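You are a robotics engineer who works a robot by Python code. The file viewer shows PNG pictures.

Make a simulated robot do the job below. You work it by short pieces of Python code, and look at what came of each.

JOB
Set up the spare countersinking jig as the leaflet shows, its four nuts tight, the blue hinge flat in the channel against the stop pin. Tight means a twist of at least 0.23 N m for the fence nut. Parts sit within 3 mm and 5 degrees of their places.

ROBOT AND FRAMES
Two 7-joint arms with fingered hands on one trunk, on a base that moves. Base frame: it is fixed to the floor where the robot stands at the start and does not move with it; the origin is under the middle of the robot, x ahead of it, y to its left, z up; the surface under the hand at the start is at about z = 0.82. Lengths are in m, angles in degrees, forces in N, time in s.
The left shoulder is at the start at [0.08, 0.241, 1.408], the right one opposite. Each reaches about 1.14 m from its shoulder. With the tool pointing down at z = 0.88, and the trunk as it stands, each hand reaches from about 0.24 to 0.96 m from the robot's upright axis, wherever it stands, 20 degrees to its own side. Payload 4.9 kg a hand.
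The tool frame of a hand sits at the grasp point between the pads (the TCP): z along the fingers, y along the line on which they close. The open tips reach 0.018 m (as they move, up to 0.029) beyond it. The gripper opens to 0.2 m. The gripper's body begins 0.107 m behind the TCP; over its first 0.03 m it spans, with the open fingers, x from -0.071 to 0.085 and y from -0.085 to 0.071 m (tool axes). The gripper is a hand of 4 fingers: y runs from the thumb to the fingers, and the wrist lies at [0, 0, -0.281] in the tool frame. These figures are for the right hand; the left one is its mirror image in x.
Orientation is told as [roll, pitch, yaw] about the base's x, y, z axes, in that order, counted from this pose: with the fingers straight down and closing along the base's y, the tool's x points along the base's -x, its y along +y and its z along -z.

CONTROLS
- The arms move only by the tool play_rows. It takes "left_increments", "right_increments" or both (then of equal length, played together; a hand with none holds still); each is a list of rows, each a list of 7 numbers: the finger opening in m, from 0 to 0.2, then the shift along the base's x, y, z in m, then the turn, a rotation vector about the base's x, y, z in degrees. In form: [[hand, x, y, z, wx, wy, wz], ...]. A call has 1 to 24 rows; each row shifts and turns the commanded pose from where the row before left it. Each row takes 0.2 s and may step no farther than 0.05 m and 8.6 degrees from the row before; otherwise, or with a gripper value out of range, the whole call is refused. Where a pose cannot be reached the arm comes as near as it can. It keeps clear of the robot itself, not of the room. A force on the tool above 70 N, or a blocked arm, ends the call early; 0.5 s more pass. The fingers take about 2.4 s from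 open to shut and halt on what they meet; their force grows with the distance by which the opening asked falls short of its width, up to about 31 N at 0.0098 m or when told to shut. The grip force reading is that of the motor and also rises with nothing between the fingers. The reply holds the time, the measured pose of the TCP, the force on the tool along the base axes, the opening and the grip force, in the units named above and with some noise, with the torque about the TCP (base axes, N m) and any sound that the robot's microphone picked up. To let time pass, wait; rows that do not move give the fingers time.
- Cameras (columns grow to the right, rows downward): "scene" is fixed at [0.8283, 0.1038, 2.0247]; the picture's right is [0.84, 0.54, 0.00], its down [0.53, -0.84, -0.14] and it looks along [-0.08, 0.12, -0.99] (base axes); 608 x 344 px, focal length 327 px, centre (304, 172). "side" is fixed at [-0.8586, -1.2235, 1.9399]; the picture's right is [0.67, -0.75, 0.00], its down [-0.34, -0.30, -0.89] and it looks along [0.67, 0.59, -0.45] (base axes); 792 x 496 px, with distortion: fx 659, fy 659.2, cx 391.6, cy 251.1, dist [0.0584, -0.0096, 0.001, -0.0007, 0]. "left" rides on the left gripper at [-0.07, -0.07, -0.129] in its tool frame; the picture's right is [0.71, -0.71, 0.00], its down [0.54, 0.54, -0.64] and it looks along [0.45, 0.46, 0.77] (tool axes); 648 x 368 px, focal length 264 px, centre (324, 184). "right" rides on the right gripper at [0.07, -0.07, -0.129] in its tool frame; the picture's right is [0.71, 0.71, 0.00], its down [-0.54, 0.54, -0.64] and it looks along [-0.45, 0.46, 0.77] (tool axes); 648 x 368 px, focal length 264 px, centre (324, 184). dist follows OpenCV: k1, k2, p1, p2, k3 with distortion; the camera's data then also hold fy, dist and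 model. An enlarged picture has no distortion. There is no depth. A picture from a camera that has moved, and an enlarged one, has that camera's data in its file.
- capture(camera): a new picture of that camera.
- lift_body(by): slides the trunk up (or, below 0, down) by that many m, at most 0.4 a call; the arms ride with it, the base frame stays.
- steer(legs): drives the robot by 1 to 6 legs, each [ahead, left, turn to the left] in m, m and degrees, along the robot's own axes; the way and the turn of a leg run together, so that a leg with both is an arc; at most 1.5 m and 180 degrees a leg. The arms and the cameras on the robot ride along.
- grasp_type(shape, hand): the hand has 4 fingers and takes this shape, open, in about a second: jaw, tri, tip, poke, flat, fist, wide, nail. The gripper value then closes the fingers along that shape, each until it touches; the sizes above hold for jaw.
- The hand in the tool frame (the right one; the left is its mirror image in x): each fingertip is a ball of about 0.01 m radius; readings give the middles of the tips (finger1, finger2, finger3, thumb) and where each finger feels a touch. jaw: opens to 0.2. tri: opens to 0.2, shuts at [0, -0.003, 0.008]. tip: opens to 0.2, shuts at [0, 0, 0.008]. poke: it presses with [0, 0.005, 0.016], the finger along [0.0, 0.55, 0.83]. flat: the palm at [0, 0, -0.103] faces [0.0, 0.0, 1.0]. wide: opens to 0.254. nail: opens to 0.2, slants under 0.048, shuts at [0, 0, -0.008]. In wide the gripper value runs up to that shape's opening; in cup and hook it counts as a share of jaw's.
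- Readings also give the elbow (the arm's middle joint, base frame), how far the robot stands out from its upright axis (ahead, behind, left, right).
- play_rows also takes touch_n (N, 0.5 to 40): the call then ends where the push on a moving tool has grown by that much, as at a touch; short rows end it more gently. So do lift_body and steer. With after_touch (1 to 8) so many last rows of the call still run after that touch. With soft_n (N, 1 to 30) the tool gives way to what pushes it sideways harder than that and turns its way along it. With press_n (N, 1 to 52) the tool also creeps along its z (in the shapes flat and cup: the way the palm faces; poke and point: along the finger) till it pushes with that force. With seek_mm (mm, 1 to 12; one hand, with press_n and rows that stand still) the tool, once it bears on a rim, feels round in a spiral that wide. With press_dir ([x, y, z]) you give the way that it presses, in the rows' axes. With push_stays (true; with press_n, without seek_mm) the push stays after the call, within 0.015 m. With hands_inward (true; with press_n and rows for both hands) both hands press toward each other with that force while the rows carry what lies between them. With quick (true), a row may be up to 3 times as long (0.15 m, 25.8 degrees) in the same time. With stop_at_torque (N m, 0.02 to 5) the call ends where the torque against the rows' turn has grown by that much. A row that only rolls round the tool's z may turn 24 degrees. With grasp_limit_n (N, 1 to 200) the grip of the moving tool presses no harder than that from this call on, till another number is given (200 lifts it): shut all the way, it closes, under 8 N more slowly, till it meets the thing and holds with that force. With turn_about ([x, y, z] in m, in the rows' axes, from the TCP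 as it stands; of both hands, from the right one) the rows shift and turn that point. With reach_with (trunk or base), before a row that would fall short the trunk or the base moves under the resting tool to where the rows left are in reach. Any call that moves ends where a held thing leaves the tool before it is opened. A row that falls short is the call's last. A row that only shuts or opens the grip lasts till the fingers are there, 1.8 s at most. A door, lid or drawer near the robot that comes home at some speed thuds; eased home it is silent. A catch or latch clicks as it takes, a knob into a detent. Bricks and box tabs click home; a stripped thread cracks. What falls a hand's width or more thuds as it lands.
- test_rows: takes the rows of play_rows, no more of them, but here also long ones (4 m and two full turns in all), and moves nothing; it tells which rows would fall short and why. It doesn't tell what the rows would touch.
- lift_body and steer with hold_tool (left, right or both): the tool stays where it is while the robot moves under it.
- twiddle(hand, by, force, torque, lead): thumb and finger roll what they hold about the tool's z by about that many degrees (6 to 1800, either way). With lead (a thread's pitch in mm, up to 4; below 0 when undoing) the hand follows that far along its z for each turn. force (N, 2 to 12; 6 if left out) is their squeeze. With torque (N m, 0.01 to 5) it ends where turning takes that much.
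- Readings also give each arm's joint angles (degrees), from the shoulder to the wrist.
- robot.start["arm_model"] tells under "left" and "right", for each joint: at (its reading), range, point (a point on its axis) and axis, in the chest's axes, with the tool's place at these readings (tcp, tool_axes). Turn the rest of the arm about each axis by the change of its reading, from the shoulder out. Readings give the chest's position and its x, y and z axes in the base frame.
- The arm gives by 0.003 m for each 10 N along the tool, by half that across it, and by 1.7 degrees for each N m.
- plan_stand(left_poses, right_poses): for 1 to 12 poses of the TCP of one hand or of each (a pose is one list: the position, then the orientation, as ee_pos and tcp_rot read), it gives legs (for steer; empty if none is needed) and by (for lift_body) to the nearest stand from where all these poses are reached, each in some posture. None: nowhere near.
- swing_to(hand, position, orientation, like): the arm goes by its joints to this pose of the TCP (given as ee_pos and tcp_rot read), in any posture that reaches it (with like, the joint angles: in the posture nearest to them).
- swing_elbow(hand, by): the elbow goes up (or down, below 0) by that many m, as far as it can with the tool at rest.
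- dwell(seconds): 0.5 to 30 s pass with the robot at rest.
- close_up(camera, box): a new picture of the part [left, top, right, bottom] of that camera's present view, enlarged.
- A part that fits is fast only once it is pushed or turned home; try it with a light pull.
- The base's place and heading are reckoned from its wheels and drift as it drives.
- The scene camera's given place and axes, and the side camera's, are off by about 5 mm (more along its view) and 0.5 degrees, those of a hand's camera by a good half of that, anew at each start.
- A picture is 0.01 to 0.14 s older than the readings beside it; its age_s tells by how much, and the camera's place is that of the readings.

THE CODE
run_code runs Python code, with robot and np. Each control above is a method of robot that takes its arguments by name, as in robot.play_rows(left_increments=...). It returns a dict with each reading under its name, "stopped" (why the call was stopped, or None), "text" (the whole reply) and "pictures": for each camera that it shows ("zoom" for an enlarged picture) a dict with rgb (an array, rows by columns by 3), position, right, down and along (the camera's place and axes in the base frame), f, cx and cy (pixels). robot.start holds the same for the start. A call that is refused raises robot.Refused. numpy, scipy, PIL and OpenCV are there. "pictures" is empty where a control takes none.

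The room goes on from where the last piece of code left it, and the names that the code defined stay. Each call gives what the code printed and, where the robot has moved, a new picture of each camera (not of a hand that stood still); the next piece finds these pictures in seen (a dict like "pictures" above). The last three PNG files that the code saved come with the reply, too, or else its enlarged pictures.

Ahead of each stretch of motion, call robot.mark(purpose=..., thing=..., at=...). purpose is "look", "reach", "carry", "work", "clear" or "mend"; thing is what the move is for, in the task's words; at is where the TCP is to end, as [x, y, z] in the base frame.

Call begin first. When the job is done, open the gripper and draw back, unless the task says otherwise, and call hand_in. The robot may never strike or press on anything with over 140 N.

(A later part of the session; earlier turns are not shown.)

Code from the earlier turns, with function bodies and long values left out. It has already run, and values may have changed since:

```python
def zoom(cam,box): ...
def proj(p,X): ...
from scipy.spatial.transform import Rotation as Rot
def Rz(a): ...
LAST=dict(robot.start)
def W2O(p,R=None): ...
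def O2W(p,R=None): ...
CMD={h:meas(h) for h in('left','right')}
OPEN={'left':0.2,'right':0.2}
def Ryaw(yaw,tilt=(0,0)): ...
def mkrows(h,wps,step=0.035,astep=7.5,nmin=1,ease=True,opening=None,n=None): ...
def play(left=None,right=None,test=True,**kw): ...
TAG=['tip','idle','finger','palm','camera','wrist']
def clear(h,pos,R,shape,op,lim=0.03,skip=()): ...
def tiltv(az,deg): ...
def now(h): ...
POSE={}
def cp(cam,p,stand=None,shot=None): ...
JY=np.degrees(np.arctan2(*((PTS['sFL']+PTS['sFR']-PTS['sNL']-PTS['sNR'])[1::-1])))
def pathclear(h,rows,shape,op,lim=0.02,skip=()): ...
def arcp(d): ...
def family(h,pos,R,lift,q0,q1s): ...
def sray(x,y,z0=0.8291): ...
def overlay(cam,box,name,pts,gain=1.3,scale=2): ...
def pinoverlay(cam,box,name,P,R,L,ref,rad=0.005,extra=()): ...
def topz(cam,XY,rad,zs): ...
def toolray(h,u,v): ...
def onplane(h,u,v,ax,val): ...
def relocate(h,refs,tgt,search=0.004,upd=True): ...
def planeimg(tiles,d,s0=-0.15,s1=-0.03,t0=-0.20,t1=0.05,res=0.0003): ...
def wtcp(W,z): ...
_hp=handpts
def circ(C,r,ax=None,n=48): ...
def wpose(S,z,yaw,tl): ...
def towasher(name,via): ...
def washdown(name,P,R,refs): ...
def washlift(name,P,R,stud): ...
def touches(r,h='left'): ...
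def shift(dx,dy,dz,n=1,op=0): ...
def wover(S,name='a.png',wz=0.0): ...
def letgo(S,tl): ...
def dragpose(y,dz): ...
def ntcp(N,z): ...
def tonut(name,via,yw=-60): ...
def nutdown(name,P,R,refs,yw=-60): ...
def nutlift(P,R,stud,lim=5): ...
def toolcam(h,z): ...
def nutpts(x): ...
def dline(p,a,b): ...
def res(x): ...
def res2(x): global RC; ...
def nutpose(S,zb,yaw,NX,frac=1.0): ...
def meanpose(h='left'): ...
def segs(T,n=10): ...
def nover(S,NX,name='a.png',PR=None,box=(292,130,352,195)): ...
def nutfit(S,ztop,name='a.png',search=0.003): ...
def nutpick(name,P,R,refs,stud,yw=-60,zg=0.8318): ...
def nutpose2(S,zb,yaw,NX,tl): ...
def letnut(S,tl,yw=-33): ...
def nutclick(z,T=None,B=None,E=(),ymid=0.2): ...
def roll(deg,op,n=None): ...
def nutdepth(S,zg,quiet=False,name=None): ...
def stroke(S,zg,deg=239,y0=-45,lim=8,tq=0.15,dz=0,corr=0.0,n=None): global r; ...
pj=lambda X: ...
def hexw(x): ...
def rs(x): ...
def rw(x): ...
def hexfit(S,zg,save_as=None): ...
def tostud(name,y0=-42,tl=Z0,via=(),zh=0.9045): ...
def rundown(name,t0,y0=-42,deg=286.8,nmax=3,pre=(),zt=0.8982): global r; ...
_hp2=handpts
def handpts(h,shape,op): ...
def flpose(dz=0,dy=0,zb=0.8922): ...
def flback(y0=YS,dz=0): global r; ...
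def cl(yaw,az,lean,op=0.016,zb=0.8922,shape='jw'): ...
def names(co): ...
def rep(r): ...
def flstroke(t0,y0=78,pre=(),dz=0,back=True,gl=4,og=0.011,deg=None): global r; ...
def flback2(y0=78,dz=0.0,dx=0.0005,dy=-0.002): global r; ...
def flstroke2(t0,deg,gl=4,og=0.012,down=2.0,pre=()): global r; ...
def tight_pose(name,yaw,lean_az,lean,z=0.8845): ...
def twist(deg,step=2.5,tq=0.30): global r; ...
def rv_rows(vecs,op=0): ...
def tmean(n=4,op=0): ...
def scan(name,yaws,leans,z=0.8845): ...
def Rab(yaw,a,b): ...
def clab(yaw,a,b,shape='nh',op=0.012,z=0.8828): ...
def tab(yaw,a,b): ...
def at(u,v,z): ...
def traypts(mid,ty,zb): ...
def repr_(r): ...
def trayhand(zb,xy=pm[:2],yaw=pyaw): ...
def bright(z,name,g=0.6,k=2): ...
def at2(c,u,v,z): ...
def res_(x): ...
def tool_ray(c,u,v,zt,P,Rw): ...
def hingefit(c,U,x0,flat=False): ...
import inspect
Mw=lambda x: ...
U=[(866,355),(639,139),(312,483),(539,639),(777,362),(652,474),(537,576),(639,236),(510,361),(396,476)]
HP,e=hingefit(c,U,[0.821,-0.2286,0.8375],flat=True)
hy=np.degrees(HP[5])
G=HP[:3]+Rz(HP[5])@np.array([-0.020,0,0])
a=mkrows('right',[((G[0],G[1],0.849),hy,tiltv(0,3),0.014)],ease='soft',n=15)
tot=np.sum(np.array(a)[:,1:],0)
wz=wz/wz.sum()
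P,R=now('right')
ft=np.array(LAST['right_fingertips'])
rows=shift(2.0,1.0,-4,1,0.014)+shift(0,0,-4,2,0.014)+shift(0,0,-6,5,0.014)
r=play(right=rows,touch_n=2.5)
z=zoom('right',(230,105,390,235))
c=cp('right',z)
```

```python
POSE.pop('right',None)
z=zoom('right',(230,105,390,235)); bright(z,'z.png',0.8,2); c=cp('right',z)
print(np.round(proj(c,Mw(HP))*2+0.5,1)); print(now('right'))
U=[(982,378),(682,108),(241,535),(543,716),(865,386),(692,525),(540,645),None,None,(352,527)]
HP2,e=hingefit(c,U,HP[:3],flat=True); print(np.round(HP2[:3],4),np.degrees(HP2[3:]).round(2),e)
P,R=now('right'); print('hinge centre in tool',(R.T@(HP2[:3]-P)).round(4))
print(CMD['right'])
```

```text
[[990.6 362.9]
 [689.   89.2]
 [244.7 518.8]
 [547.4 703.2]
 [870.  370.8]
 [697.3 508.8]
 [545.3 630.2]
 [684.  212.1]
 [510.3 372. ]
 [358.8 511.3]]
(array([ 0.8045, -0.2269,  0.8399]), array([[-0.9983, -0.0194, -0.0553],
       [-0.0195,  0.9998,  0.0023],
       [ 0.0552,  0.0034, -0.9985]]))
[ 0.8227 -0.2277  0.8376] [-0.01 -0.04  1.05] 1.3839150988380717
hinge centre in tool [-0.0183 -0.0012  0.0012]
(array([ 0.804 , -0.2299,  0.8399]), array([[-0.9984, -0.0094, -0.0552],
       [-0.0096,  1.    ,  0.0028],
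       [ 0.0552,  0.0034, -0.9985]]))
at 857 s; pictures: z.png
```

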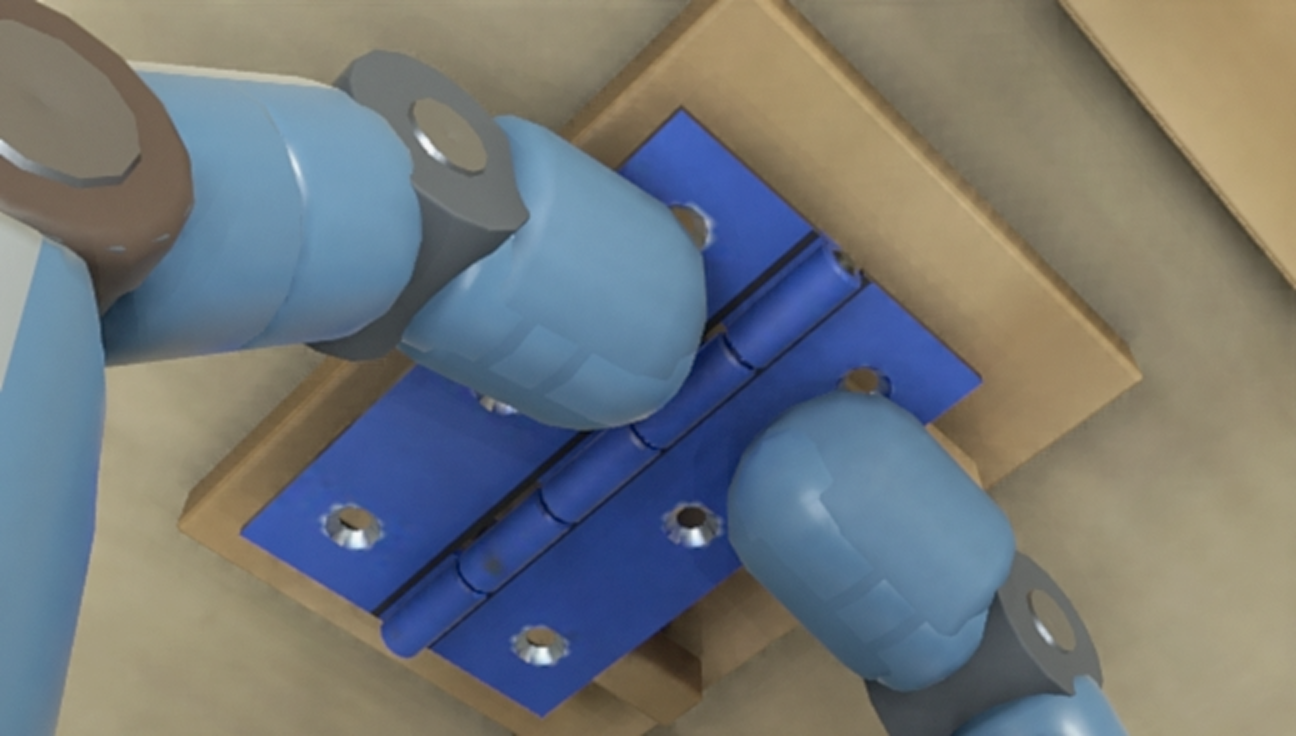

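```python
robot.mark(purpose='carry',thing='blue hinge',at=[float(x) for x in W2O([0.7135,0.2131,0.878])])
rows=shift(0,-1.0,-1.3,1,0.014)+shift(0,0,-0.5,5,0)+shift(0,0,4,1,0)+shift(0,0,24,3,0)+shift(0,0,8,2,0)
r=play(right=rows,grasp_limit_n=15); OPEN['right']=0; repr_(r); print(now('right'))
POSE.pop('right',None)
z=zoom('right',(220,95,400,245)); bright(z,'z.png',0.8,2); c=cp('right',z)
```

```text
860.3 None F [-0.6, -0.4, -0.5] None T [-0.01, -0.02, -0.02] [0.8009, -0.2324, 0.8719] [0.1, 3.1, 0.7] op 0.0001 15.3 
    [[0.1147, 0.0003, 0.0055], [0.0002, 0.0095, -0.0083], [-0.1157, -0.0001, 0.0057], [-0.0007, -0.0088, -0.0077]] 
    [None, [0.0033, 0.0045, 0.001], None, [0.0034, -0.0013, 0.0014]]
(array([ 0.8023, -0.2285,  0.874 ]), array([[-0.9983, -0.0206, -0.0544],
       [-0.0208,  0.9998,  0.003 ],
       [ 0.0544,  0.0041, -0.9985]]))
at 860 s; pictures: scene, right, side, z.png
```

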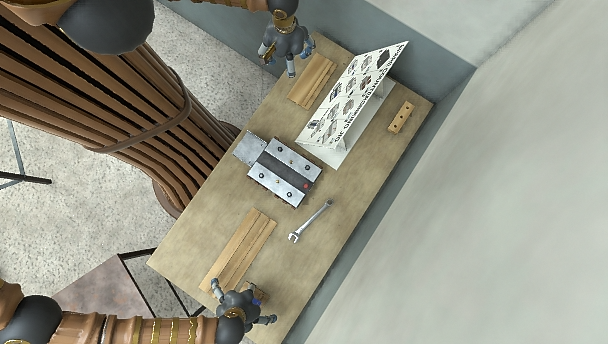

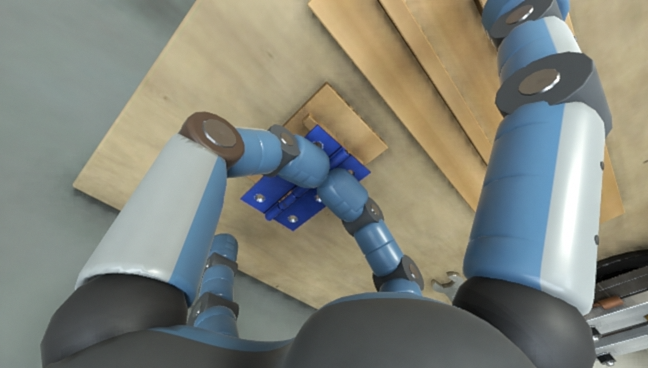

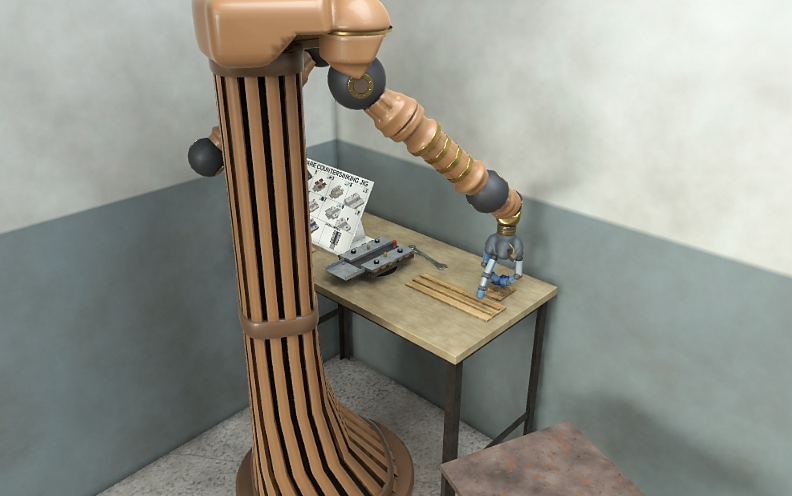

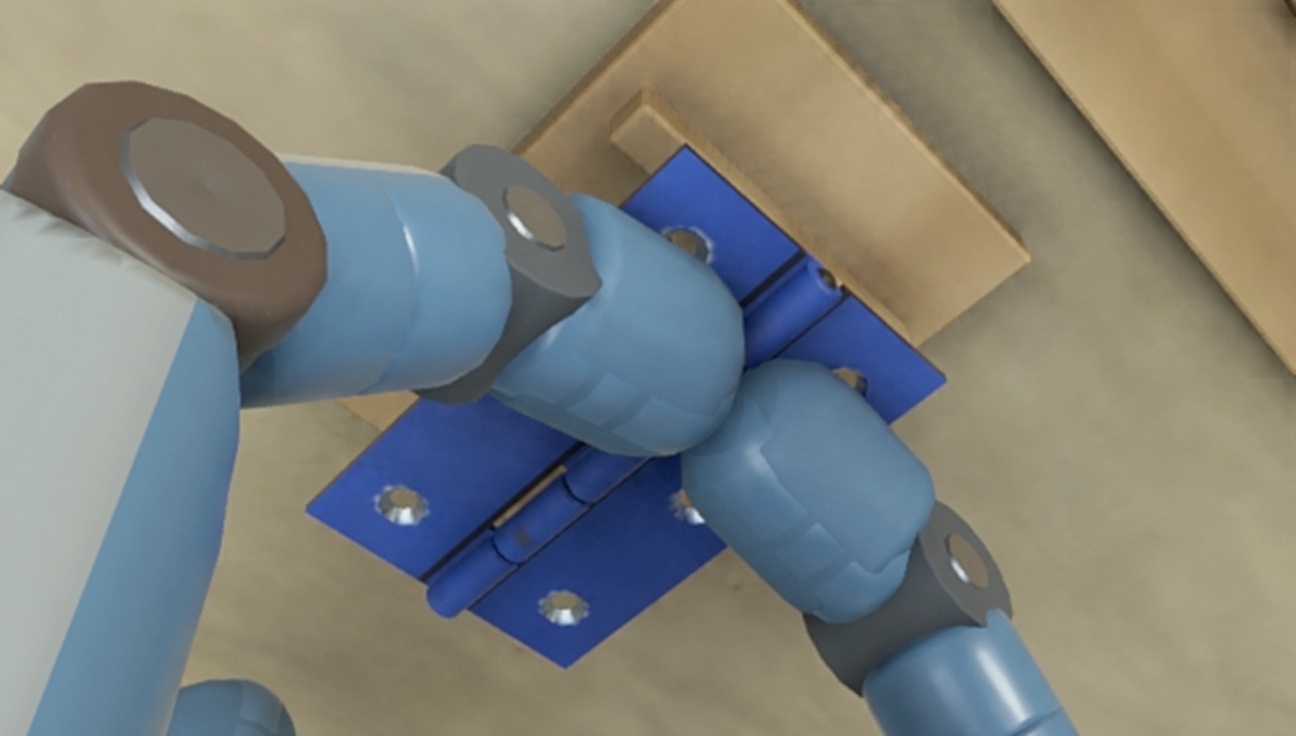

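```python
U=[(947,380),(687,146),(305,512),(566,668),None,None,(563,608),None,None,(401,505)]
P,R=now('right')
HP3,e=hingefit(c,U,P+[0.02,0,-0.002],flat=False); print(np.round(HP3[:3],4),np.degrees(HP3[3:]).round(2),e)
Ht=R.T@(HP3[:3]-P); HR=R.T@Rot.from_rotvec(HP3[3:]).as_matrix(); print('hinge centre in tool',Ht.round(4)); print(HR.round(4))
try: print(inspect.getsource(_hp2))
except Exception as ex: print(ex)
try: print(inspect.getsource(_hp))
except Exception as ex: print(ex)
S=handpts('right','held',0.0); print(TAG); 
for t in range(6):
    m=S[:,4]==t
    if m.any(): print(TAG[t],S[m,:3].min(0).round(3),S[m,:3].max(0).round(3),S[m,3].min(),S[m,3].max())
```

```text
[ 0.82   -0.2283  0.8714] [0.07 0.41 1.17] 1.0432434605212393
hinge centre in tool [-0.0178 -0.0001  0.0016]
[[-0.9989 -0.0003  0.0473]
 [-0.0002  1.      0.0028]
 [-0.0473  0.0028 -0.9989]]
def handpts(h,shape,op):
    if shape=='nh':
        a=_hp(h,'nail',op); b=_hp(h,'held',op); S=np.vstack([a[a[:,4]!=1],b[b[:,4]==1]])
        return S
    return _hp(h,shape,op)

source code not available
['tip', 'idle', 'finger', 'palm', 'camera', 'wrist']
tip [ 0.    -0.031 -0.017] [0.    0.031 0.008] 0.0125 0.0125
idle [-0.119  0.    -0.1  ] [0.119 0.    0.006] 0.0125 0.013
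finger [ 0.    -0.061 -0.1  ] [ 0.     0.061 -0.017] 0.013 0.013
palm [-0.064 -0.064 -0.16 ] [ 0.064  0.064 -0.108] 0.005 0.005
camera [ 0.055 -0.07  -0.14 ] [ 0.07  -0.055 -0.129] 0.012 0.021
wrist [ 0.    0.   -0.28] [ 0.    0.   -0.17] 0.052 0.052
at 860 s; pictures: none, as the robot has not moved
```

```python
JYr=np.radians(JY); ux=np.array([np.cos(JYr),np.sin(JYr),0]); uy=np.array([-np.sin(JYr),np.cos(JYr),0])
PIN=np.array([0.7738,0.2113,0.0])
def hpts(P,R):
    "hinge box corners (bottom & top) in world"
    B=np.array([[sx*0.0375,sy*0.0234,zz] for sx in(-1,1) for sy in(-1,1) for zz in(-0.002,0)]+[[sx*0.0375,0,0.005] for sx in (-1,1)])
    return (B@HR.T+Ht)@R.T+P
TH=9.5
Rp=Ryaw(JY,tiltv(JY,TH))
for back in (0.016,0.012,0.005):
  for zt in (0.90,0.877):
    Q=hpts(np.zeros(3),Rp); far=(Q@ux).max()
    Pp=PIN-ux*(back+far); Pp[2]=zt
    Q=hpts(Pp,Rp)
    print(back,Pp.round(4),'far low',Q[4:8,2].min().round(4),'near low',Q[:4,2].min().round(4),'knuckle far top',Q[9].round(4),clear('right',Pp,Rp,'held',0.0,0.012))
Ph=PIN-ux*(0.014+far); Ph[2]=0.902
rows=mkrows('right',[((0.797,-0.20,0.915),0.7,tiltv(0,3),0),((0.715,0.15,0.935),JY,tiltv(JY,TH),0),((Ph[0],Ph[1],0.922),JY,tiltv(JY,TH),0),(Ph,JY,tiltv(JY,TH),0)],step=0.03,ease='soft')
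print(len(rows)); print(np.round(rows,4))
print(pathclear('right',rows,'held',0.0,lim=0.03))
p,Rr=CMD['right']; 
for w in rows:
    p=p+np.array(w[1:4]); Rr=Rot.from_rotvec(np.radians(w[4:7])).as_matrix()@Rr
    Q=hpts(*O2W(p,Rr)); print(O2W(p).round(3),Q[:,2].min().round(4))
print(robot.test_rows(right_increments=rows[:24])['text'])
```

```text
0.016 [0.7027 0.2134 0.9   ] far low 0.889 near low 0.8979 knuckle far top [0.7578 0.2117 0.896 ] [('leaves', 'tip', 5.6), ('barR', 'tip', 8.1), ('barL', 'tip', 8.7)]
0.016 [0.7027 0.2134 0.877 ] far low 0.866 near low 0.8749 knuckle far top [0.7578 0.2117 0.873 ] [('leaves', 'tip', -16.6), ('jig', 'tip', -8.7), ('barR', 'tip', -6.9), ('barL', 'tip', -6.3), ('barR', 'finger', 3.1), ('barL', 'finger', 3.1), ('leaves', 'idle', 4.2), ('tray', 'idle', 4.5), ('leaves', 'finger', 6.8), ('dL', 'finger', 6.8), ('dR', 'finger', 6.9), ('dL', 'tip', 7.3), ('dR', 'tip', 7.4)]
0.012 [0.7067 0.2133 0.9   ] far low 0.889 near low 0.8979 knuckle far top [0.7618 0.2116 0.896 ] [('leaves', 'tip', 5.6), ('barR', 'tip', 8.1), ('barL', 'tip', 8.7)]
0.012 [0.7067 0.2133 0.877 ] far low 0.866 near low 0.8749 knuckle far top [0.7618 0.2116 0.873 ] [('leaves', 'tip', -16.6), ('jig', 'tip', -8.7), ('barR', 'tip', -6.9), ('barL', 'tip', -6.3), ('barR', 'finger', 3.1), ('barL', 'finger', 3.1), ('leaves', 'idle', 4.2), ('leaves', 'finger', 6.8), ('tray', 'idle', 7.7), ('dL', 'finger', 10.6), ('dR', 'finger', 10.8), ('dL', 'tip', 11.1), ('dR', 'tip', 11.3)]
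0.005 [0.7137 0.2131 0.9   ] far low 0.889 near low 0.8979 knuckle far top [0.7688 0.2114 0.896 ] [('leaves', 'tip', 5.6), ('barR', 'tip', 8.1), ('barL', 'tip', 8.7)]
0.005 [0.7137 0.2131 0.877 ] far low 0.866 near low 0.8749 knuckle far top [0.7688 0.2114 0.873 ] [('leaves', 'tip', -16.6), ('jig', 'tip', -8.7), ('barR', 'tip', -6.9), ('barL', 'tip', -6.3), ('barR', 'finger', 3.1), ('barL', 'finger', 3.1), ('leaves', 'idle', 4.2), ('leaves', 'finger', 6.8)]
18
[[ 0.     -0.0008  0.0031  0.0058 -0.0226 -0.0341 -0.0508]
 [ 0.     -0.002   0.0076  0.0152 -0.0582 -0.0692 -0.1235]
 [ 0.     -0.0034  0.0133  0.0182 -0.0683 -0.0592 -0.19  ]
 [ 0.     -0.0055  0.0221  0.005  -0.0119  0.0912 -0.2522]
 [ 0.     -0.0068  0.0275  0.0038  0.0041  0.3878 -0.2945]
 [ 0.     -0.0075  0.0306  0.0032  0.0134  0.6253 -0.3078]
 [ 0.     -0.008   0.033   0.0027  0.0186  0.7946 -0.31  ]
 [ 0.     -0.0083  0.0349  0.0022  0.0203  0.896  -0.3009]
 [ 0.     -0.0084  0.0362  0.0017  0.0195  0.9292 -0.2808]
 [ 0.     -0.0083  0.0369  0.0013  0.017   0.8943 -0.2496]
 [ 0.     -0.008   0.037   0.0009  0.0136  0.7911 -0.2076]
 [ 0.     -0.0075  0.0366  0.0006  0.0098  0.6198 -0.1548]
 [ 0.     -0.0069  0.0355  0.0003  0.0058  0.3802 -0.0912]
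 [ 0.     -0.0062  0.0351 -0.0003  0.0013  0.0871 -0.0203]
 [ 0.     -0.0059  0.039  -0.0051  0.      0.      0.    ]
 [ 0.     -0.002   0.0138 -0.0073  0.      0.      0.    ]
 [ 0.     -0.      0.     -0.0129  0.      0.      0.    ]
 [ 0.      0.      0.     -0.0074  0.      0.      0.    ]]
{('dR', 'tip'): (15.4, 17), ('dL', 'tip'): (15.6, 17), ('barR', 'tip'): (9.6, 17), ('barL', 'tip'): (10.1, 17), ('red', 'idle'): (26.9, 16), ('leaves', 'tip'): (7.6, 17), ('leaves', 'idle'): (21.8, 17), ('jig', 'idle'): (18.8, 17), ('jig', 'tip'): (16.3, 17), ('dL', 'finger'): (19.9, 17), ('dR', 'finger'): (20.0, 17), ('barR', 'idle'): (29.3, 17), ('tray', 'idle'): (26.6, 17), ('barR', 'finger'): (28.1, 17), ('barL', 'finger'): (28.1, 17), ('barL', 'idle'): (29.7, 17)}
[ 0.804 -0.225  0.88 ] 0.875
[ 0.802 -0.217  0.895] 0.8903
[ 0.798 -0.204  0.913] 0.9085
[ 0.792 -0.182  0.918] 0.9134
[ 0.785 -0.154  0.922] 0.9168
[ 0.777 -0.124  0.925] 0.9194
[ 0.769 -0.091  0.928] 0.9214
[ 0.761 -0.056  0.93 ] 0.9227
[ 0.752 -0.02   0.932] 0.9235
[0.743 0.017 0.933] 0.9239
[0.735 0.054 0.934] 0.9241
[0.727 0.09  0.935] 0.9241
[0.72  0.126 0.935] 0.924
[0.713 0.161 0.935] 0.9237
[0.707 0.2   0.93 ] 0.9186
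[0.705 0.213 0.922] 0.9113
[0.705 0.213 0.909] 0.8984
[0.705 0.213 0.902] 0.891
every row is in reach
right fingertips at the last pose, as now bent (base frame): [[0.591, 0.216, 0.914], [0.707, 0.221, 0.909], [0.819, 0.206, 0.876], [0.707, 0.202, 0.909]]
at 860 s; pictures: scene, side
```

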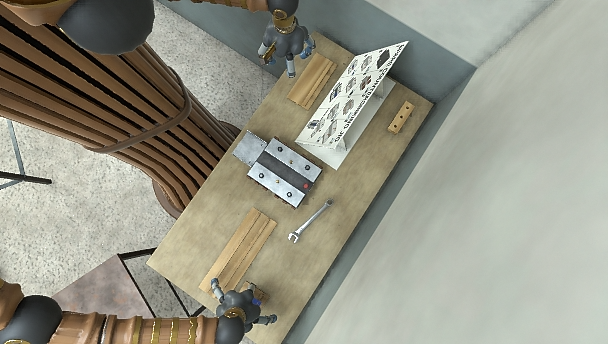

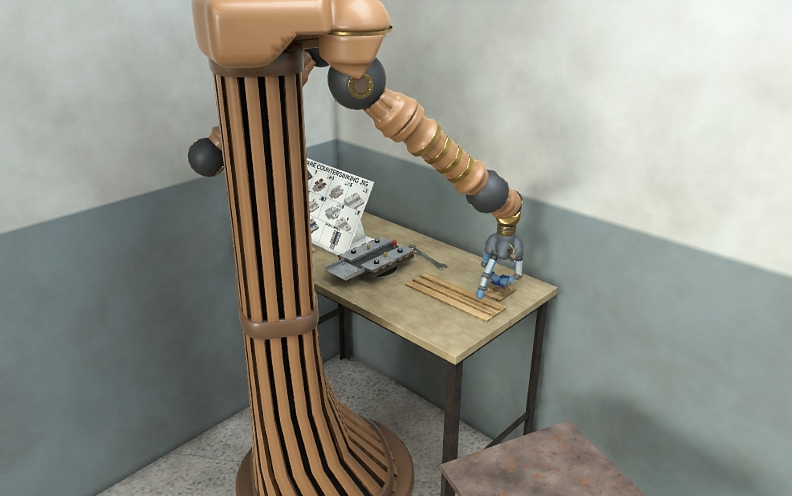

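```python
def arc(h,P1,R1,n,zfun,xyfun=None,op=0):
    p0,R0_=CMD[h]; p1,R1o=W2O(P1,R1); rv=Rot.from_matrix(R1o@R0_.T).as_rotvec()
    t=np.linspace(0,1,n+1); s=xyfun(t) if xyfun else t*t*(3-2*t)
    pts=p0[None]+(p1-p0)[None]*s[:,None]; pts[:,2]=zfun(t,p0[2],p1[2])
    return [[op,*map(float,pts[i+1]-pts[i]),*map(float,np.degrees(rv*(s[i+1]-s[i])))] for i in range(n)]
ss=lambda u:(lambda v:v*v*(3-2*v))(np.clip(u,0,1))
rows=arc('right',Ph,Rp,22,lambda t,a,b:a+(0.932-a)*ss(t/0.4)+(b-0.932)*ss((t-0.72)/0.28),lambda t:ss(t/0.88))
print(np.abs(np.array(rows)[:,1:4]).max(0))
wc=pathclear('right',rows,'nh',0.0,lim=0.03); print(wc)
p,Rr=CMD['right']; lo=[]
for w in rows:
    p=p+np.array(w[1:4]); Rr=Rot.from_rotvec(np.radians(w[4:7])).as_matrix()@Rr
    Q=hpts(*O2W(p,Rr)); lo.append((round(O2W(p)[1],3),round(Q[:,2].min(),4)))
print(lo)
ok=min(v[0] for v in wc.values())>8 and all(zz>0.902 for y,zz in lo if 0.10<y<0.208)
print(ok)
if ok:
    r=play(right=rows); repr_(r); print(now('right'))
    POSE.pop('right',None)
    z=zoom('right',(170,60,450,290)); bright(z,'z.png',0.8,2); c=cp('right',z)
```

```text
[0.0074 0.0342 0.0098]
{('rack', 'idle'): (28.9, 0), ('red', 'idle'): (26.9, 19), ('leaves', 'idle'): (21.8, 21), ('jig', 'idle'): (18.8, 21), ('dR', 'tip'): (20.9, 21), ('dL', 'tip'): (21.0, 21), ('dL', 'finger'): (22.8, 21), ('dR', 'finger'): (23.0, 21), ('barR', 'idle'): (29.3, 20), ('barR', 'tip'): (22.9, 21), ('barL', 'tip'): (23.2, 21), ('leaves', 'tip'): (23.4, 21), ('tray', 'idle'): (26.6, 21), ('barL', 'idle'): (29.7, 20)}
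[(np.float64(-0.224), np.float64(0.8712)), (np.float64(-0.215), np.float64(0.8766)), (np.float64(-0.199), np.float64(0.8844)), (np.float64(-0.179), np.float64(0.8936)), (np.float64(-0.155), np.float64(0.903)), (np.float64(-0.127), np.float64(0.9119)), (np.float64(-0.097), np.float64(0.919)), (np.float64(-0.064), np.float64(0.9235)), (np.float64(-0.03), np.float64(0.9244)), (np.float64(0.004), np.float64(0.9239)), (np.float64(0.038), np.float64(0.9235)), (np.float64(0.071), np.float64(0.923)), (np.float64(0.102), np.float64(0.9226)), (np.float64(0.131), np.float64(0.9222)), (np.float64(0.156), np.float64(0.9218)), (np.float64(0.178), np.float64(0.9214)), (np.float64(0.195), np.float64(0.9185)), (np.float64(0.207), np.float64(0.9126)), (np.float64(0.213), np.float64(0.9054)), (np.float64(0.213), np.float64(0.8985)), (np.float64(0.213), np.float64(0.8931)), (np.float64(0.213), np.float64(0.891))]
True
865.0 None F [-0.1, 0.8, -0.1] None T [0.0, -0.04, -0.06] [0.7056, 0.2104, 0.9016] [0.2, 9.8, -2.2] op 0.0001 14.8 
    [[0.1147, 0.0003, 0.0055], [0.0002, 0.0095, -0.0083], [-0.1149, 0.0003, 0.0064], [-0.0007, -0.0088, -0.0077]] 
    [None, [0.003, 0.0045, 0.0015], None, [0.0035, -0.0012, 0.0]]
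(array([0.7011, 0.2111, 0.9021]), array([[-0.985 ,  0.0301, -0.1697],
       [ 0.0293,  0.9995,  0.0076],
       [ 0.1698,  0.0026, -0.9855]]))
at 865 s; pictures: scene, right, side, z.png
```

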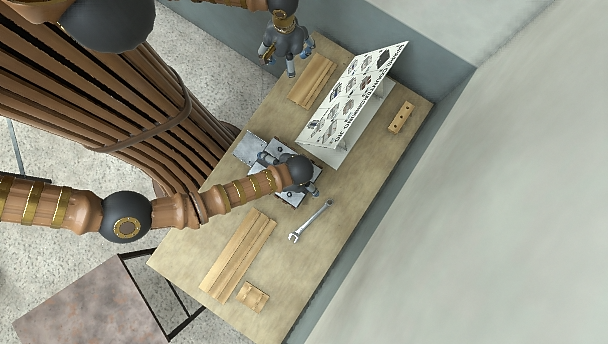

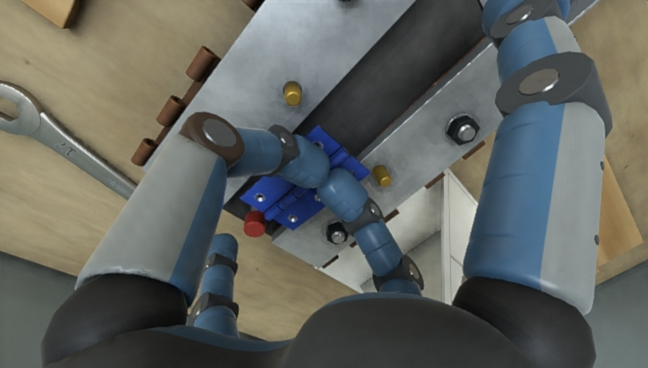

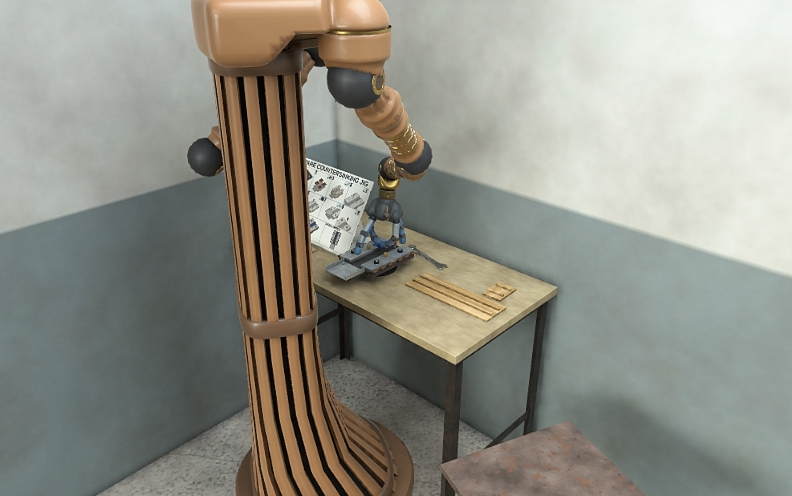

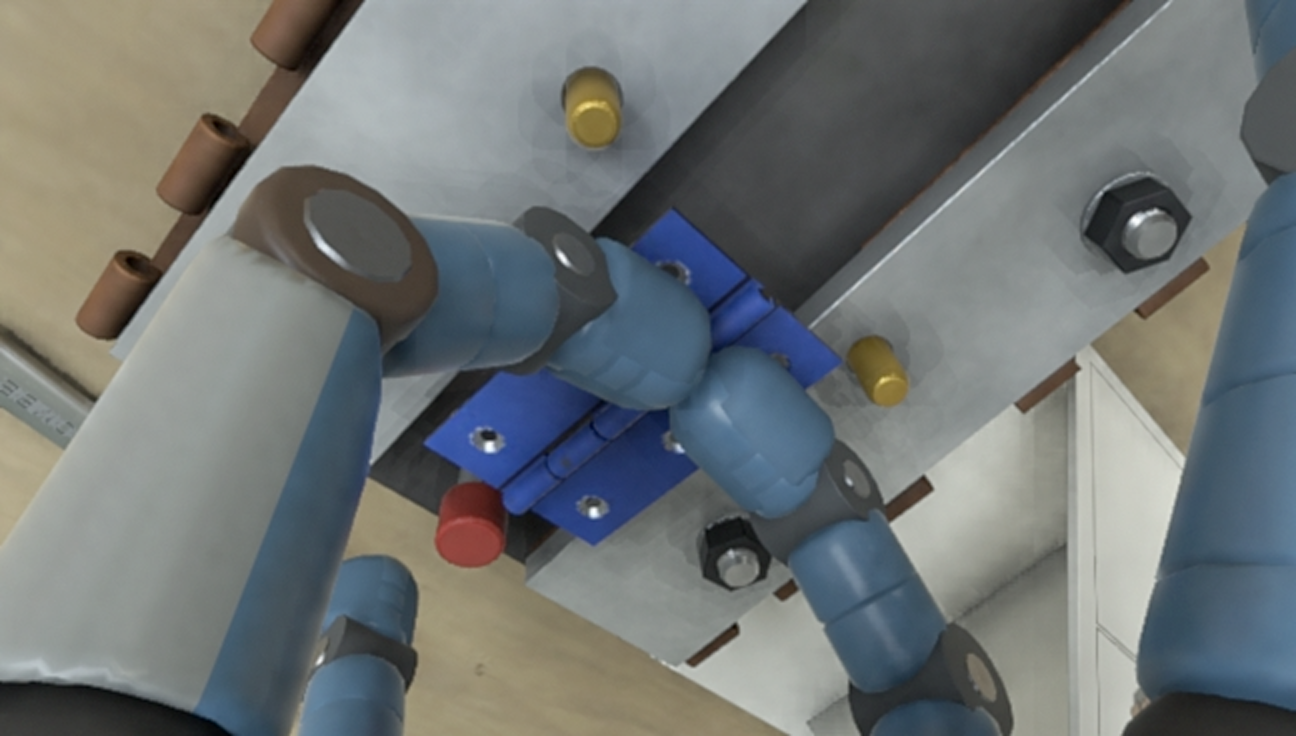

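```python
def chan(c,Rpx,Lpx):
    A=np.array([at2(c,u,v,0.8776) for u,v in Rpx]); B=np.array([at2(c,u,v,0.8776) for u,v in Lpx])
    for nm,Q in(('R',A),('L',B)): print(nm,[(round(float((q-PIN)@ux)*1000,1),round(float((q-PIN)@uy)*1000,2)) for q in Q])
    return A,B
A,B=chan(c,[(807,0),(592,231),(370,465)],[(1172,0),(810,326),(526,582)])
for nm,(u,v),zz,ref in [('pin',(470,541),0.8907,PIN),('dR',(594,124),0.894,[0.6805,0.1724,0]),('dL',(887,388),0.894,[0.683,0.256,0]),('sNL',(1151,234),0.891,[0.6236,0.2743,0]),('sFL',(738,570),0.891,[0.7437,0.2706,0])]:
    q=at2(c,u,v,zz); print(nm,q.round(4),((q-np.array(ref))[:2]*1000).round(1))
U=[(842,363),(674,208),(424,443),(594,545),None,None,(592,507),None,None,(486,438)]
P,R=now('right')
HP4,e=hingefit(c,U,P+[0.02,0,-0.004],flat=False); print(np.round(HP4[:3],4),np.degrees(HP4[3:]).round(2),e)
print('in tool',(R.T@(HP4[:3]-P)).round(4)); print((R.T@Rot.from_rotvec(HP4[3:]).as_matrix()).round(4))
for q in Mw(HP4)[:4]: print(round(float((q-PIN)@ux)*1000,1),round(float((q-PIN)@uy)*1000,2),q[2].round(4))
print('by hand model'); 
for q in hpts(P,R)[1:8:2]: print(round(float((q-PIN)@ux)*1000,1),round(float((q-PIN)@uy)*1000,2),q[2].round(4))
```

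```text
R [(-132.2, -26.78), (-73.0, -26.71), (4.6, -27.36)]
L [(-181.1, 24.66), (-88.3, 24.41), (12.3, 24.2)]
pin [0.773  0.2096 0.8907] [-0.8 -1.7]
dR [0.68   0.1705 0.894 ] [-0.5 -1.9]
dL [0.6823 0.2532 0.894 ] [-0.7 -2.8]
sNL [0.6237 0.2704 0.891 ] [ 0.1 -3.9]
sFL [0.7421 0.2671 0.891 ] [-1.6 -3.5]
[0.7185 0.2103 0.8972] [ 0.41  8.01 -1.99] 1.0610313287537565
in tool [-0.018  -0.0002  0.0018]
[[-0.9995 -0.0045  0.0307]
 [-0.0046  1.     -0.0028]
 [-0.0307 -0.003  -0.9995]]
-92.2 20.93 0.9025
-92.5 -25.86 0.9023
-18.2 -26.18 0.8918
-18.0 20.61 0.8921
by hand model
-92.5 -25.91 0.9021
-92.6 20.89 0.9021
-18.1 -25.9 0.8929
-18.1 20.9 0.8929
at 865 s; pictures: none, as the robot has not moved
```

```python
rows=shift(1.5,0.9,-3,1,0)+shift(2.0,0.9,-5,1,0)+shift(0,0,-3,1,0)
r=play(right=rows); repr_(r); print(now('right'))
POSE.pop('right',None)
z=zoom('right',(200,80,420,270)); bright(z,'z.png',0.8,2); c=cp('right',z)
```

```text
865.8 None F [0.0, 0.5, -1.6] None T [0.02, -0.02, -0.01] [0.7083, 0.2128, 0.8898] [0.0, 9.2, -2.1] op 0.0001 15.2 
    [[0.1147, 0.0003, 0.0055], [0.0002, 0.0095, -0.0083], [-0.1149, 0.0003, 0.0064], [-0.0007, -0.0088, -0.0077]] 
    [None, [0.0023, 0.0043, 0.0007], None, [0.0024, -0.0026, 0.0003]]
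(array([0.7073, 0.2138, 0.8915]), array([[-0.9868,  0.0293, -0.1595],
       [ 0.0286,  0.9996,  0.0064],
       [ 0.1596,  0.0017, -0.9872]]))
at 866 s; pictures: scene, right, side, z.png
```

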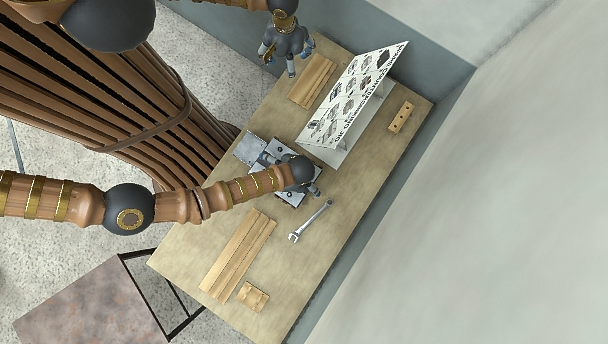

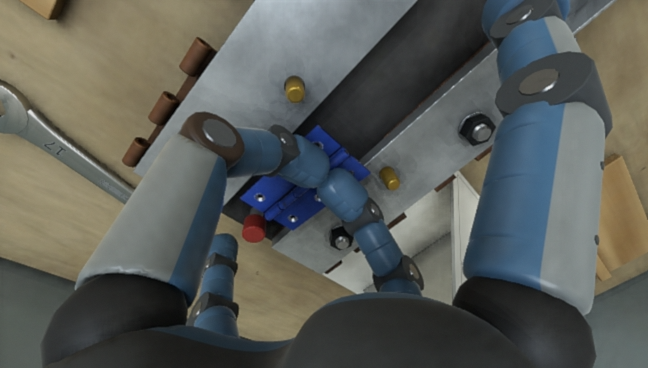

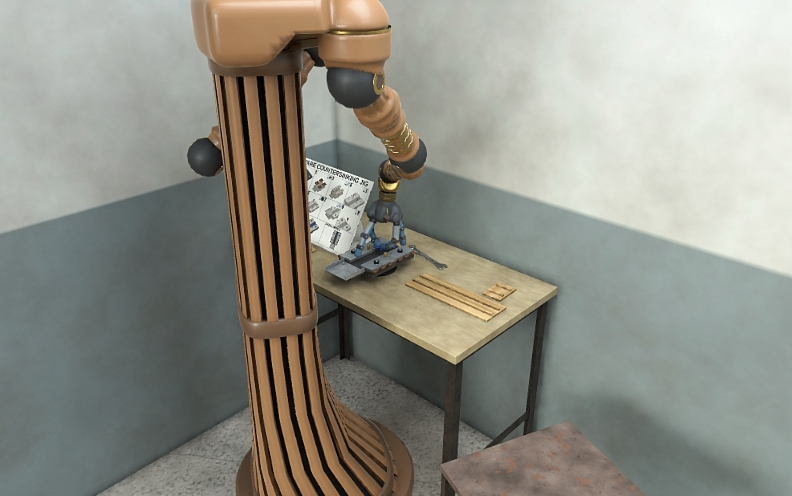

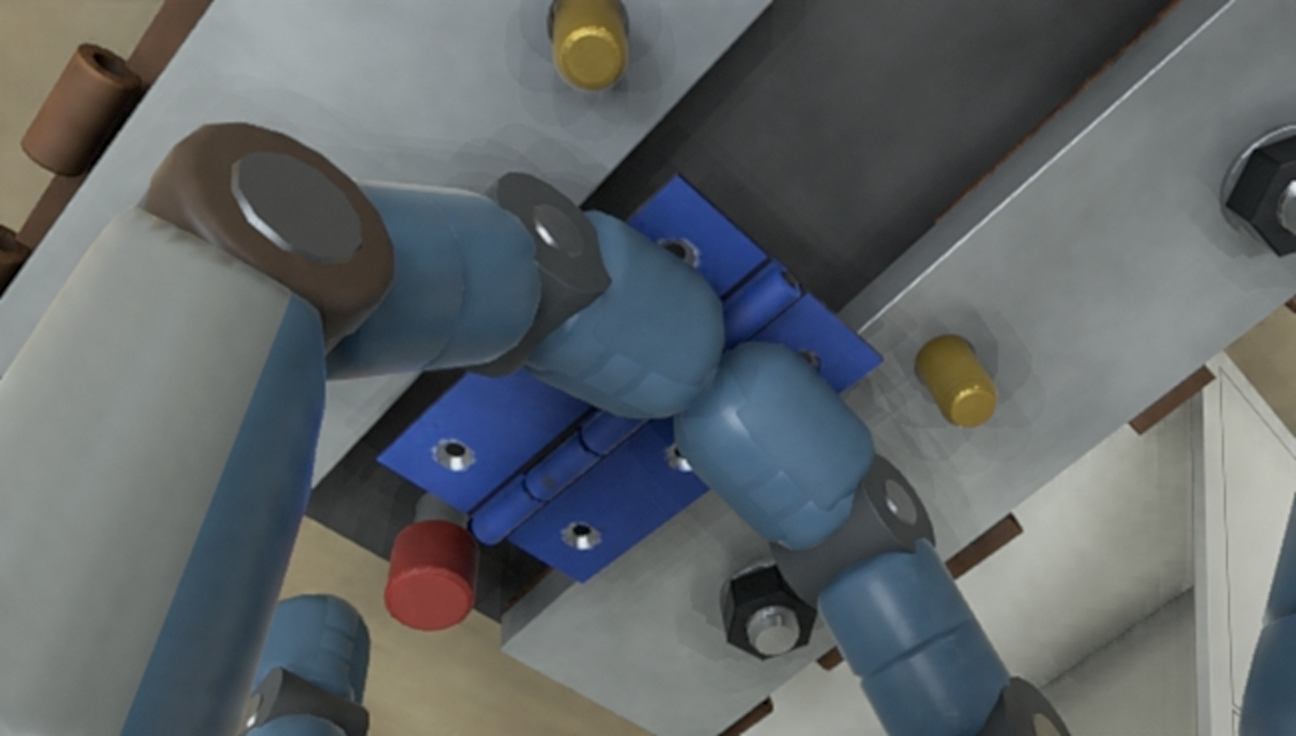

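```python
A,B=chan(c,[(773,0),(581,207),(312,488)],[(1234,0),(861,331),(502,651)])
for nm,(u,v),zz,ref in [('pin',(429,597),0.8907,PIN),('dR',(590,57),0.894,[0.6805,0.1724,0]),('dL',(973,404),0.894,[0.683,0.256,0]),('sFL',(772,633),0.891,[0.7437,0.2706,0])]:
    q=at2(c,u,v,zz); print(nm,q.round(4),((q-np.array(ref))[:2]*1000).round(1))
U=[(884,360),(678,174),(376,460),(583,583),None,None,(580,535),None,None,(453,455)]
P,R=now('right')
HP4,e=hingefit(c,U,P+[0.02,0,-0.004],flat=False); print(np.round(HP4[:3],4),np.degrees(HP4[3:]).round(2),e)
print('in tool',(R.T@(HP4[:3]-P)).round(4)); print((R.T@Rot.from_rotvec(HP4[3:]).as_matrix()).round(4))
for q in Mw(HP4)[:4]: print(round(float((q-PIN)@ux)*1000,1),round(float((q-PIN)@uy)*1000,2),q[2].round(4))
print('by hand model'); 
for q in hpts(P,R)[1:8:2]: print(round(float((q-PIN)@ux)*1000,1),round(float((q-PIN)@uy)*1000,2),q[2].round(4))
print(O2W(CMD['right'][0]))
```

```text
R [(-111.5, -26.42), (-69.3, -26.09), (3.8, -26.64)]
L [(-160.0, 25.1), (-84.4, 25.4), (15.8, 26.05)]
pin [0.7754 0.2103 0.8907] [ 1.6 -1. ]
dR [0.6819 0.1706 0.894 ] [ 1.4 -1.8]
dL [0.6838 0.2545 0.894 ] [ 0.8 -1.5]
sFL [0.7442 0.2678 0.891 ] [ 0.5 -2.8]
[0.7245 0.2129 0.8873] [-0.11  7.41 -1.67] 0.7769271855090665
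in tool [-0.0177 -0.0004  0.0014]
[[-0.9995 -0.0006  0.031 ]
 [-0.0004  1.      0.0055]
 [-0.031   0.0055 -0.9995]]
-86.5 23.5 0.892
-86.5 -23.3 0.8922
-12.1 -23.25 0.8825
-12.1 23.55 0.8824
by hand model
-86.5 -23.01 0.8914
-86.5 23.79 0.8913
-11.9 -22.95 0.8829
-12.0 23.85 0.8829
[0.7082 0.2152 0.891 ]
at 866 s; pictures: none, as the robot has not moved
```

```python
rows=shift(0,-0.3,-9,3,0)+shift(0,0,-4.5,3,0)
r=play(right=rows,touch_n=2.0); repr_(r); print(now('right'))
POSE.pop('right',None)
z=zoom('right',(200,80,420,270)); bright(z,'z.png',0.7,2); c=cp('right',z)
P,R=now('right')
for q in hpts(P,R)[0:8:2]: print(round(float((q-PIN)@ux)*1000,1),round(float((q-PIN)@uy)*1000,2),q[2].round(4))
```

```text
867.4 None F [-0.4, -0.2, -0.6] None T [-0.02, 0.03, -0.01] [0.708, 0.2128, 0.876] [0.0, 9.1, -2.1] op 0.0001 14.6 
    [[0.1147, 0.0003, 0.0055], [0.0002, 0.0095, -0.0083], [-0.1149, 0.0003, 0.0064], [-0.0007, -0.0088, -0.0077]] 
    [None, [0.003, 0.0038, 0.0002], None, [0.0039, -0.0021, -0.0003]]
(array([0.7065, 0.215 , 0.8766]), array([[-0.9869,  0.0312, -0.1582],
       [ 0.0308,  0.9995,  0.0047],
       [ 0.1583, -0.0003, -0.9874]]))
-87.6 -21.79 0.8745
-87.5 25.01 0.8744
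-13.0 -21.89 0.8662
-13.0 24.91 0.866
at 867 s; pictures: scene, right, side, z.png
```

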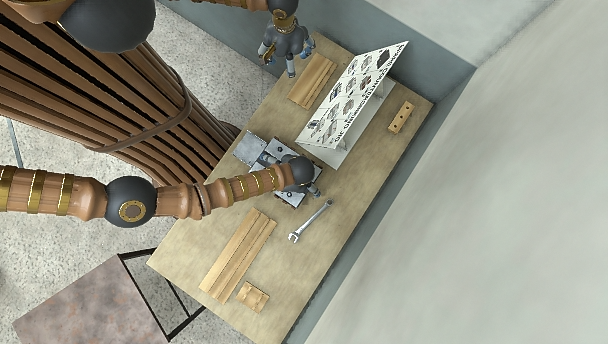

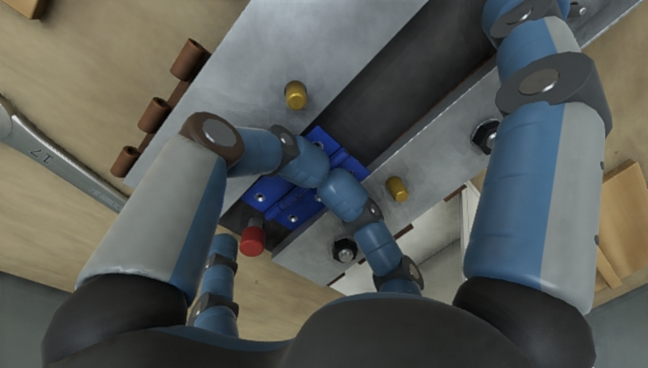

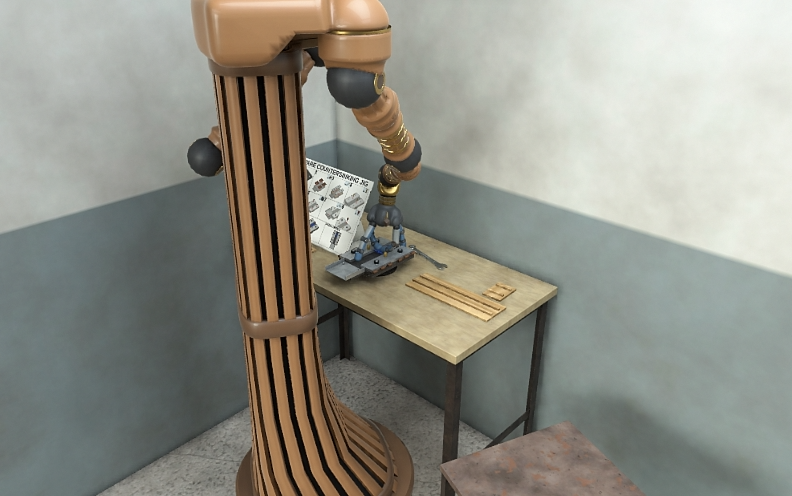

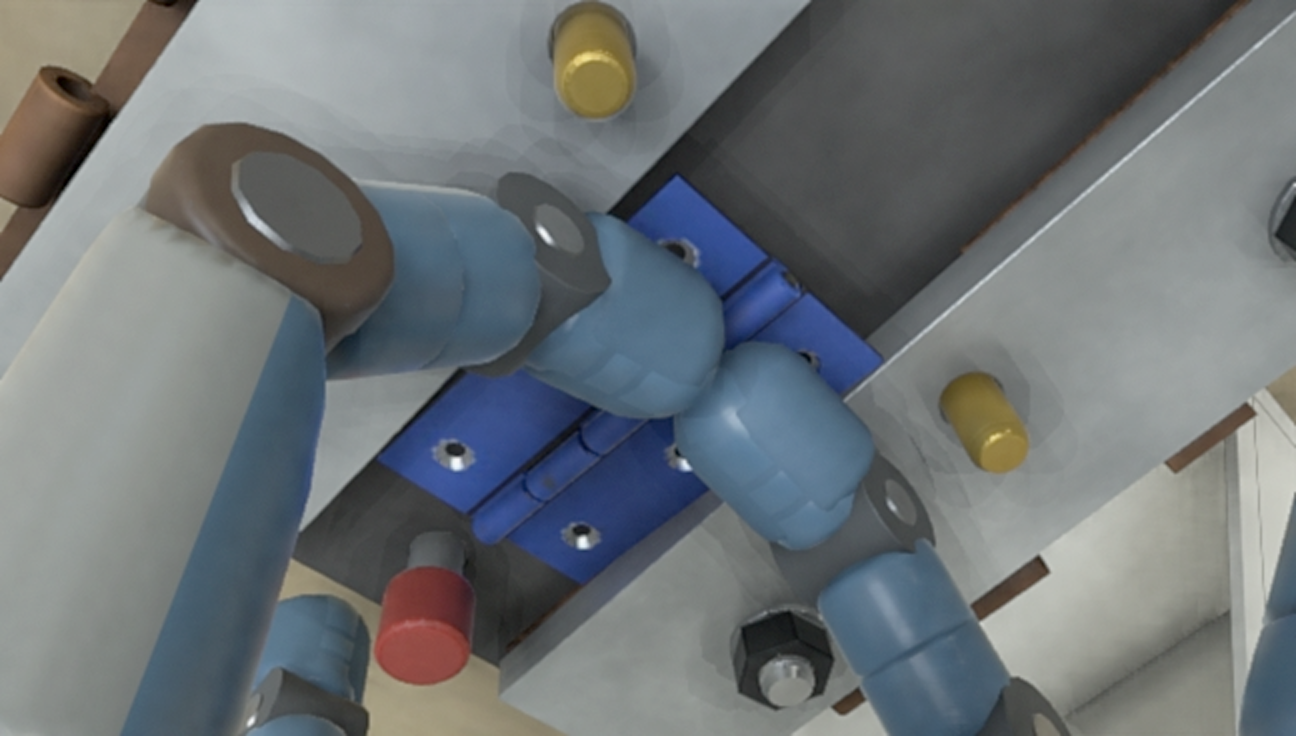

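```python
A,B=chan(c,[(809,0),(612,210),(303,530)],[(1296,12),(885,362),(500,700)])
q=at2(c,422,652,0.8907); print('pin',round(float((q-PIN)@ux)*1000,1),round(float((q-PIN)@uy)*1000,2))
robot.mark(purpose='work',thing='blue hinge against the stop pin',at=[float(x) for x in W2O([0.716,0.2138,0.8766])])
d1=(ux*0.005-uy*0.0006)*1000; d2=ux*8.0
rows=shift(d1[0],d1[1],0,2,0)+shift(d2[0],d2[1],0,8,0)
r=play(right=rows,touch_n=2.0); repr_(r); print(now('right'))
POSE.pop('right',None)
z=zoom('right',(200,80,420,270)); bright(z,'z.png',0.7,2); c=cp('right',z)
P,R=now('right')
for q in hpts(P,R)[0:8:2]: print(round(float((q-PIN)@ux)*1000,1),round(float((q-PIN)@uy)*1000,2),q[2].round(4))
z2=zoom('right',(230,185,310,255)); bright(z2,'z2.png',0.6,2)
```

```text
R [(-116.1, -25.84), (-77.3, -25.49), (-0.2, -25.91)]
L [(-161.9, 25.3), (-87.1, 24.82), (13.1, 25.98)]
pin -0.8 -0.54
869.7 stopped in row 9 (right hand): the force on the tool changed by as much as was asked; the commanded pose now lies on the row's line, as far along as the tool got F [-1.0, -0.8, 0.5] None T [0.02, -0.02, -0.01] [0.7177, 0.2129, 0.8748] [0.0, 9.1, -2.1] op 0.0001 14.9 
    [[0.1147, 0.0003, 0.0055], [-0.0005, 0.0098, -0.009], [-0.1149, 0.0003, 0.0064], [0.0001, -0.008, -0.009]] 
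    [None, [0.0014, 0.002, 0.0002], None, [0.0019, -0.0023, 0.0006]]
(array([0.7148, 0.2142, 0.8763]), array([[-0.987 ,  0.03  , -0.1582],
       [ 0.0294,  0.9995,  0.0061],
       [ 0.1583,  0.0014, -0.9874]]))
-79.2 -22.39 0.8742
-79.2 24.41 0.8741
-4.7 -22.38 0.8658
-4.7 24.42 0.8658
at 870 s; pictures: scene, right, side, z.png, z2.png
```

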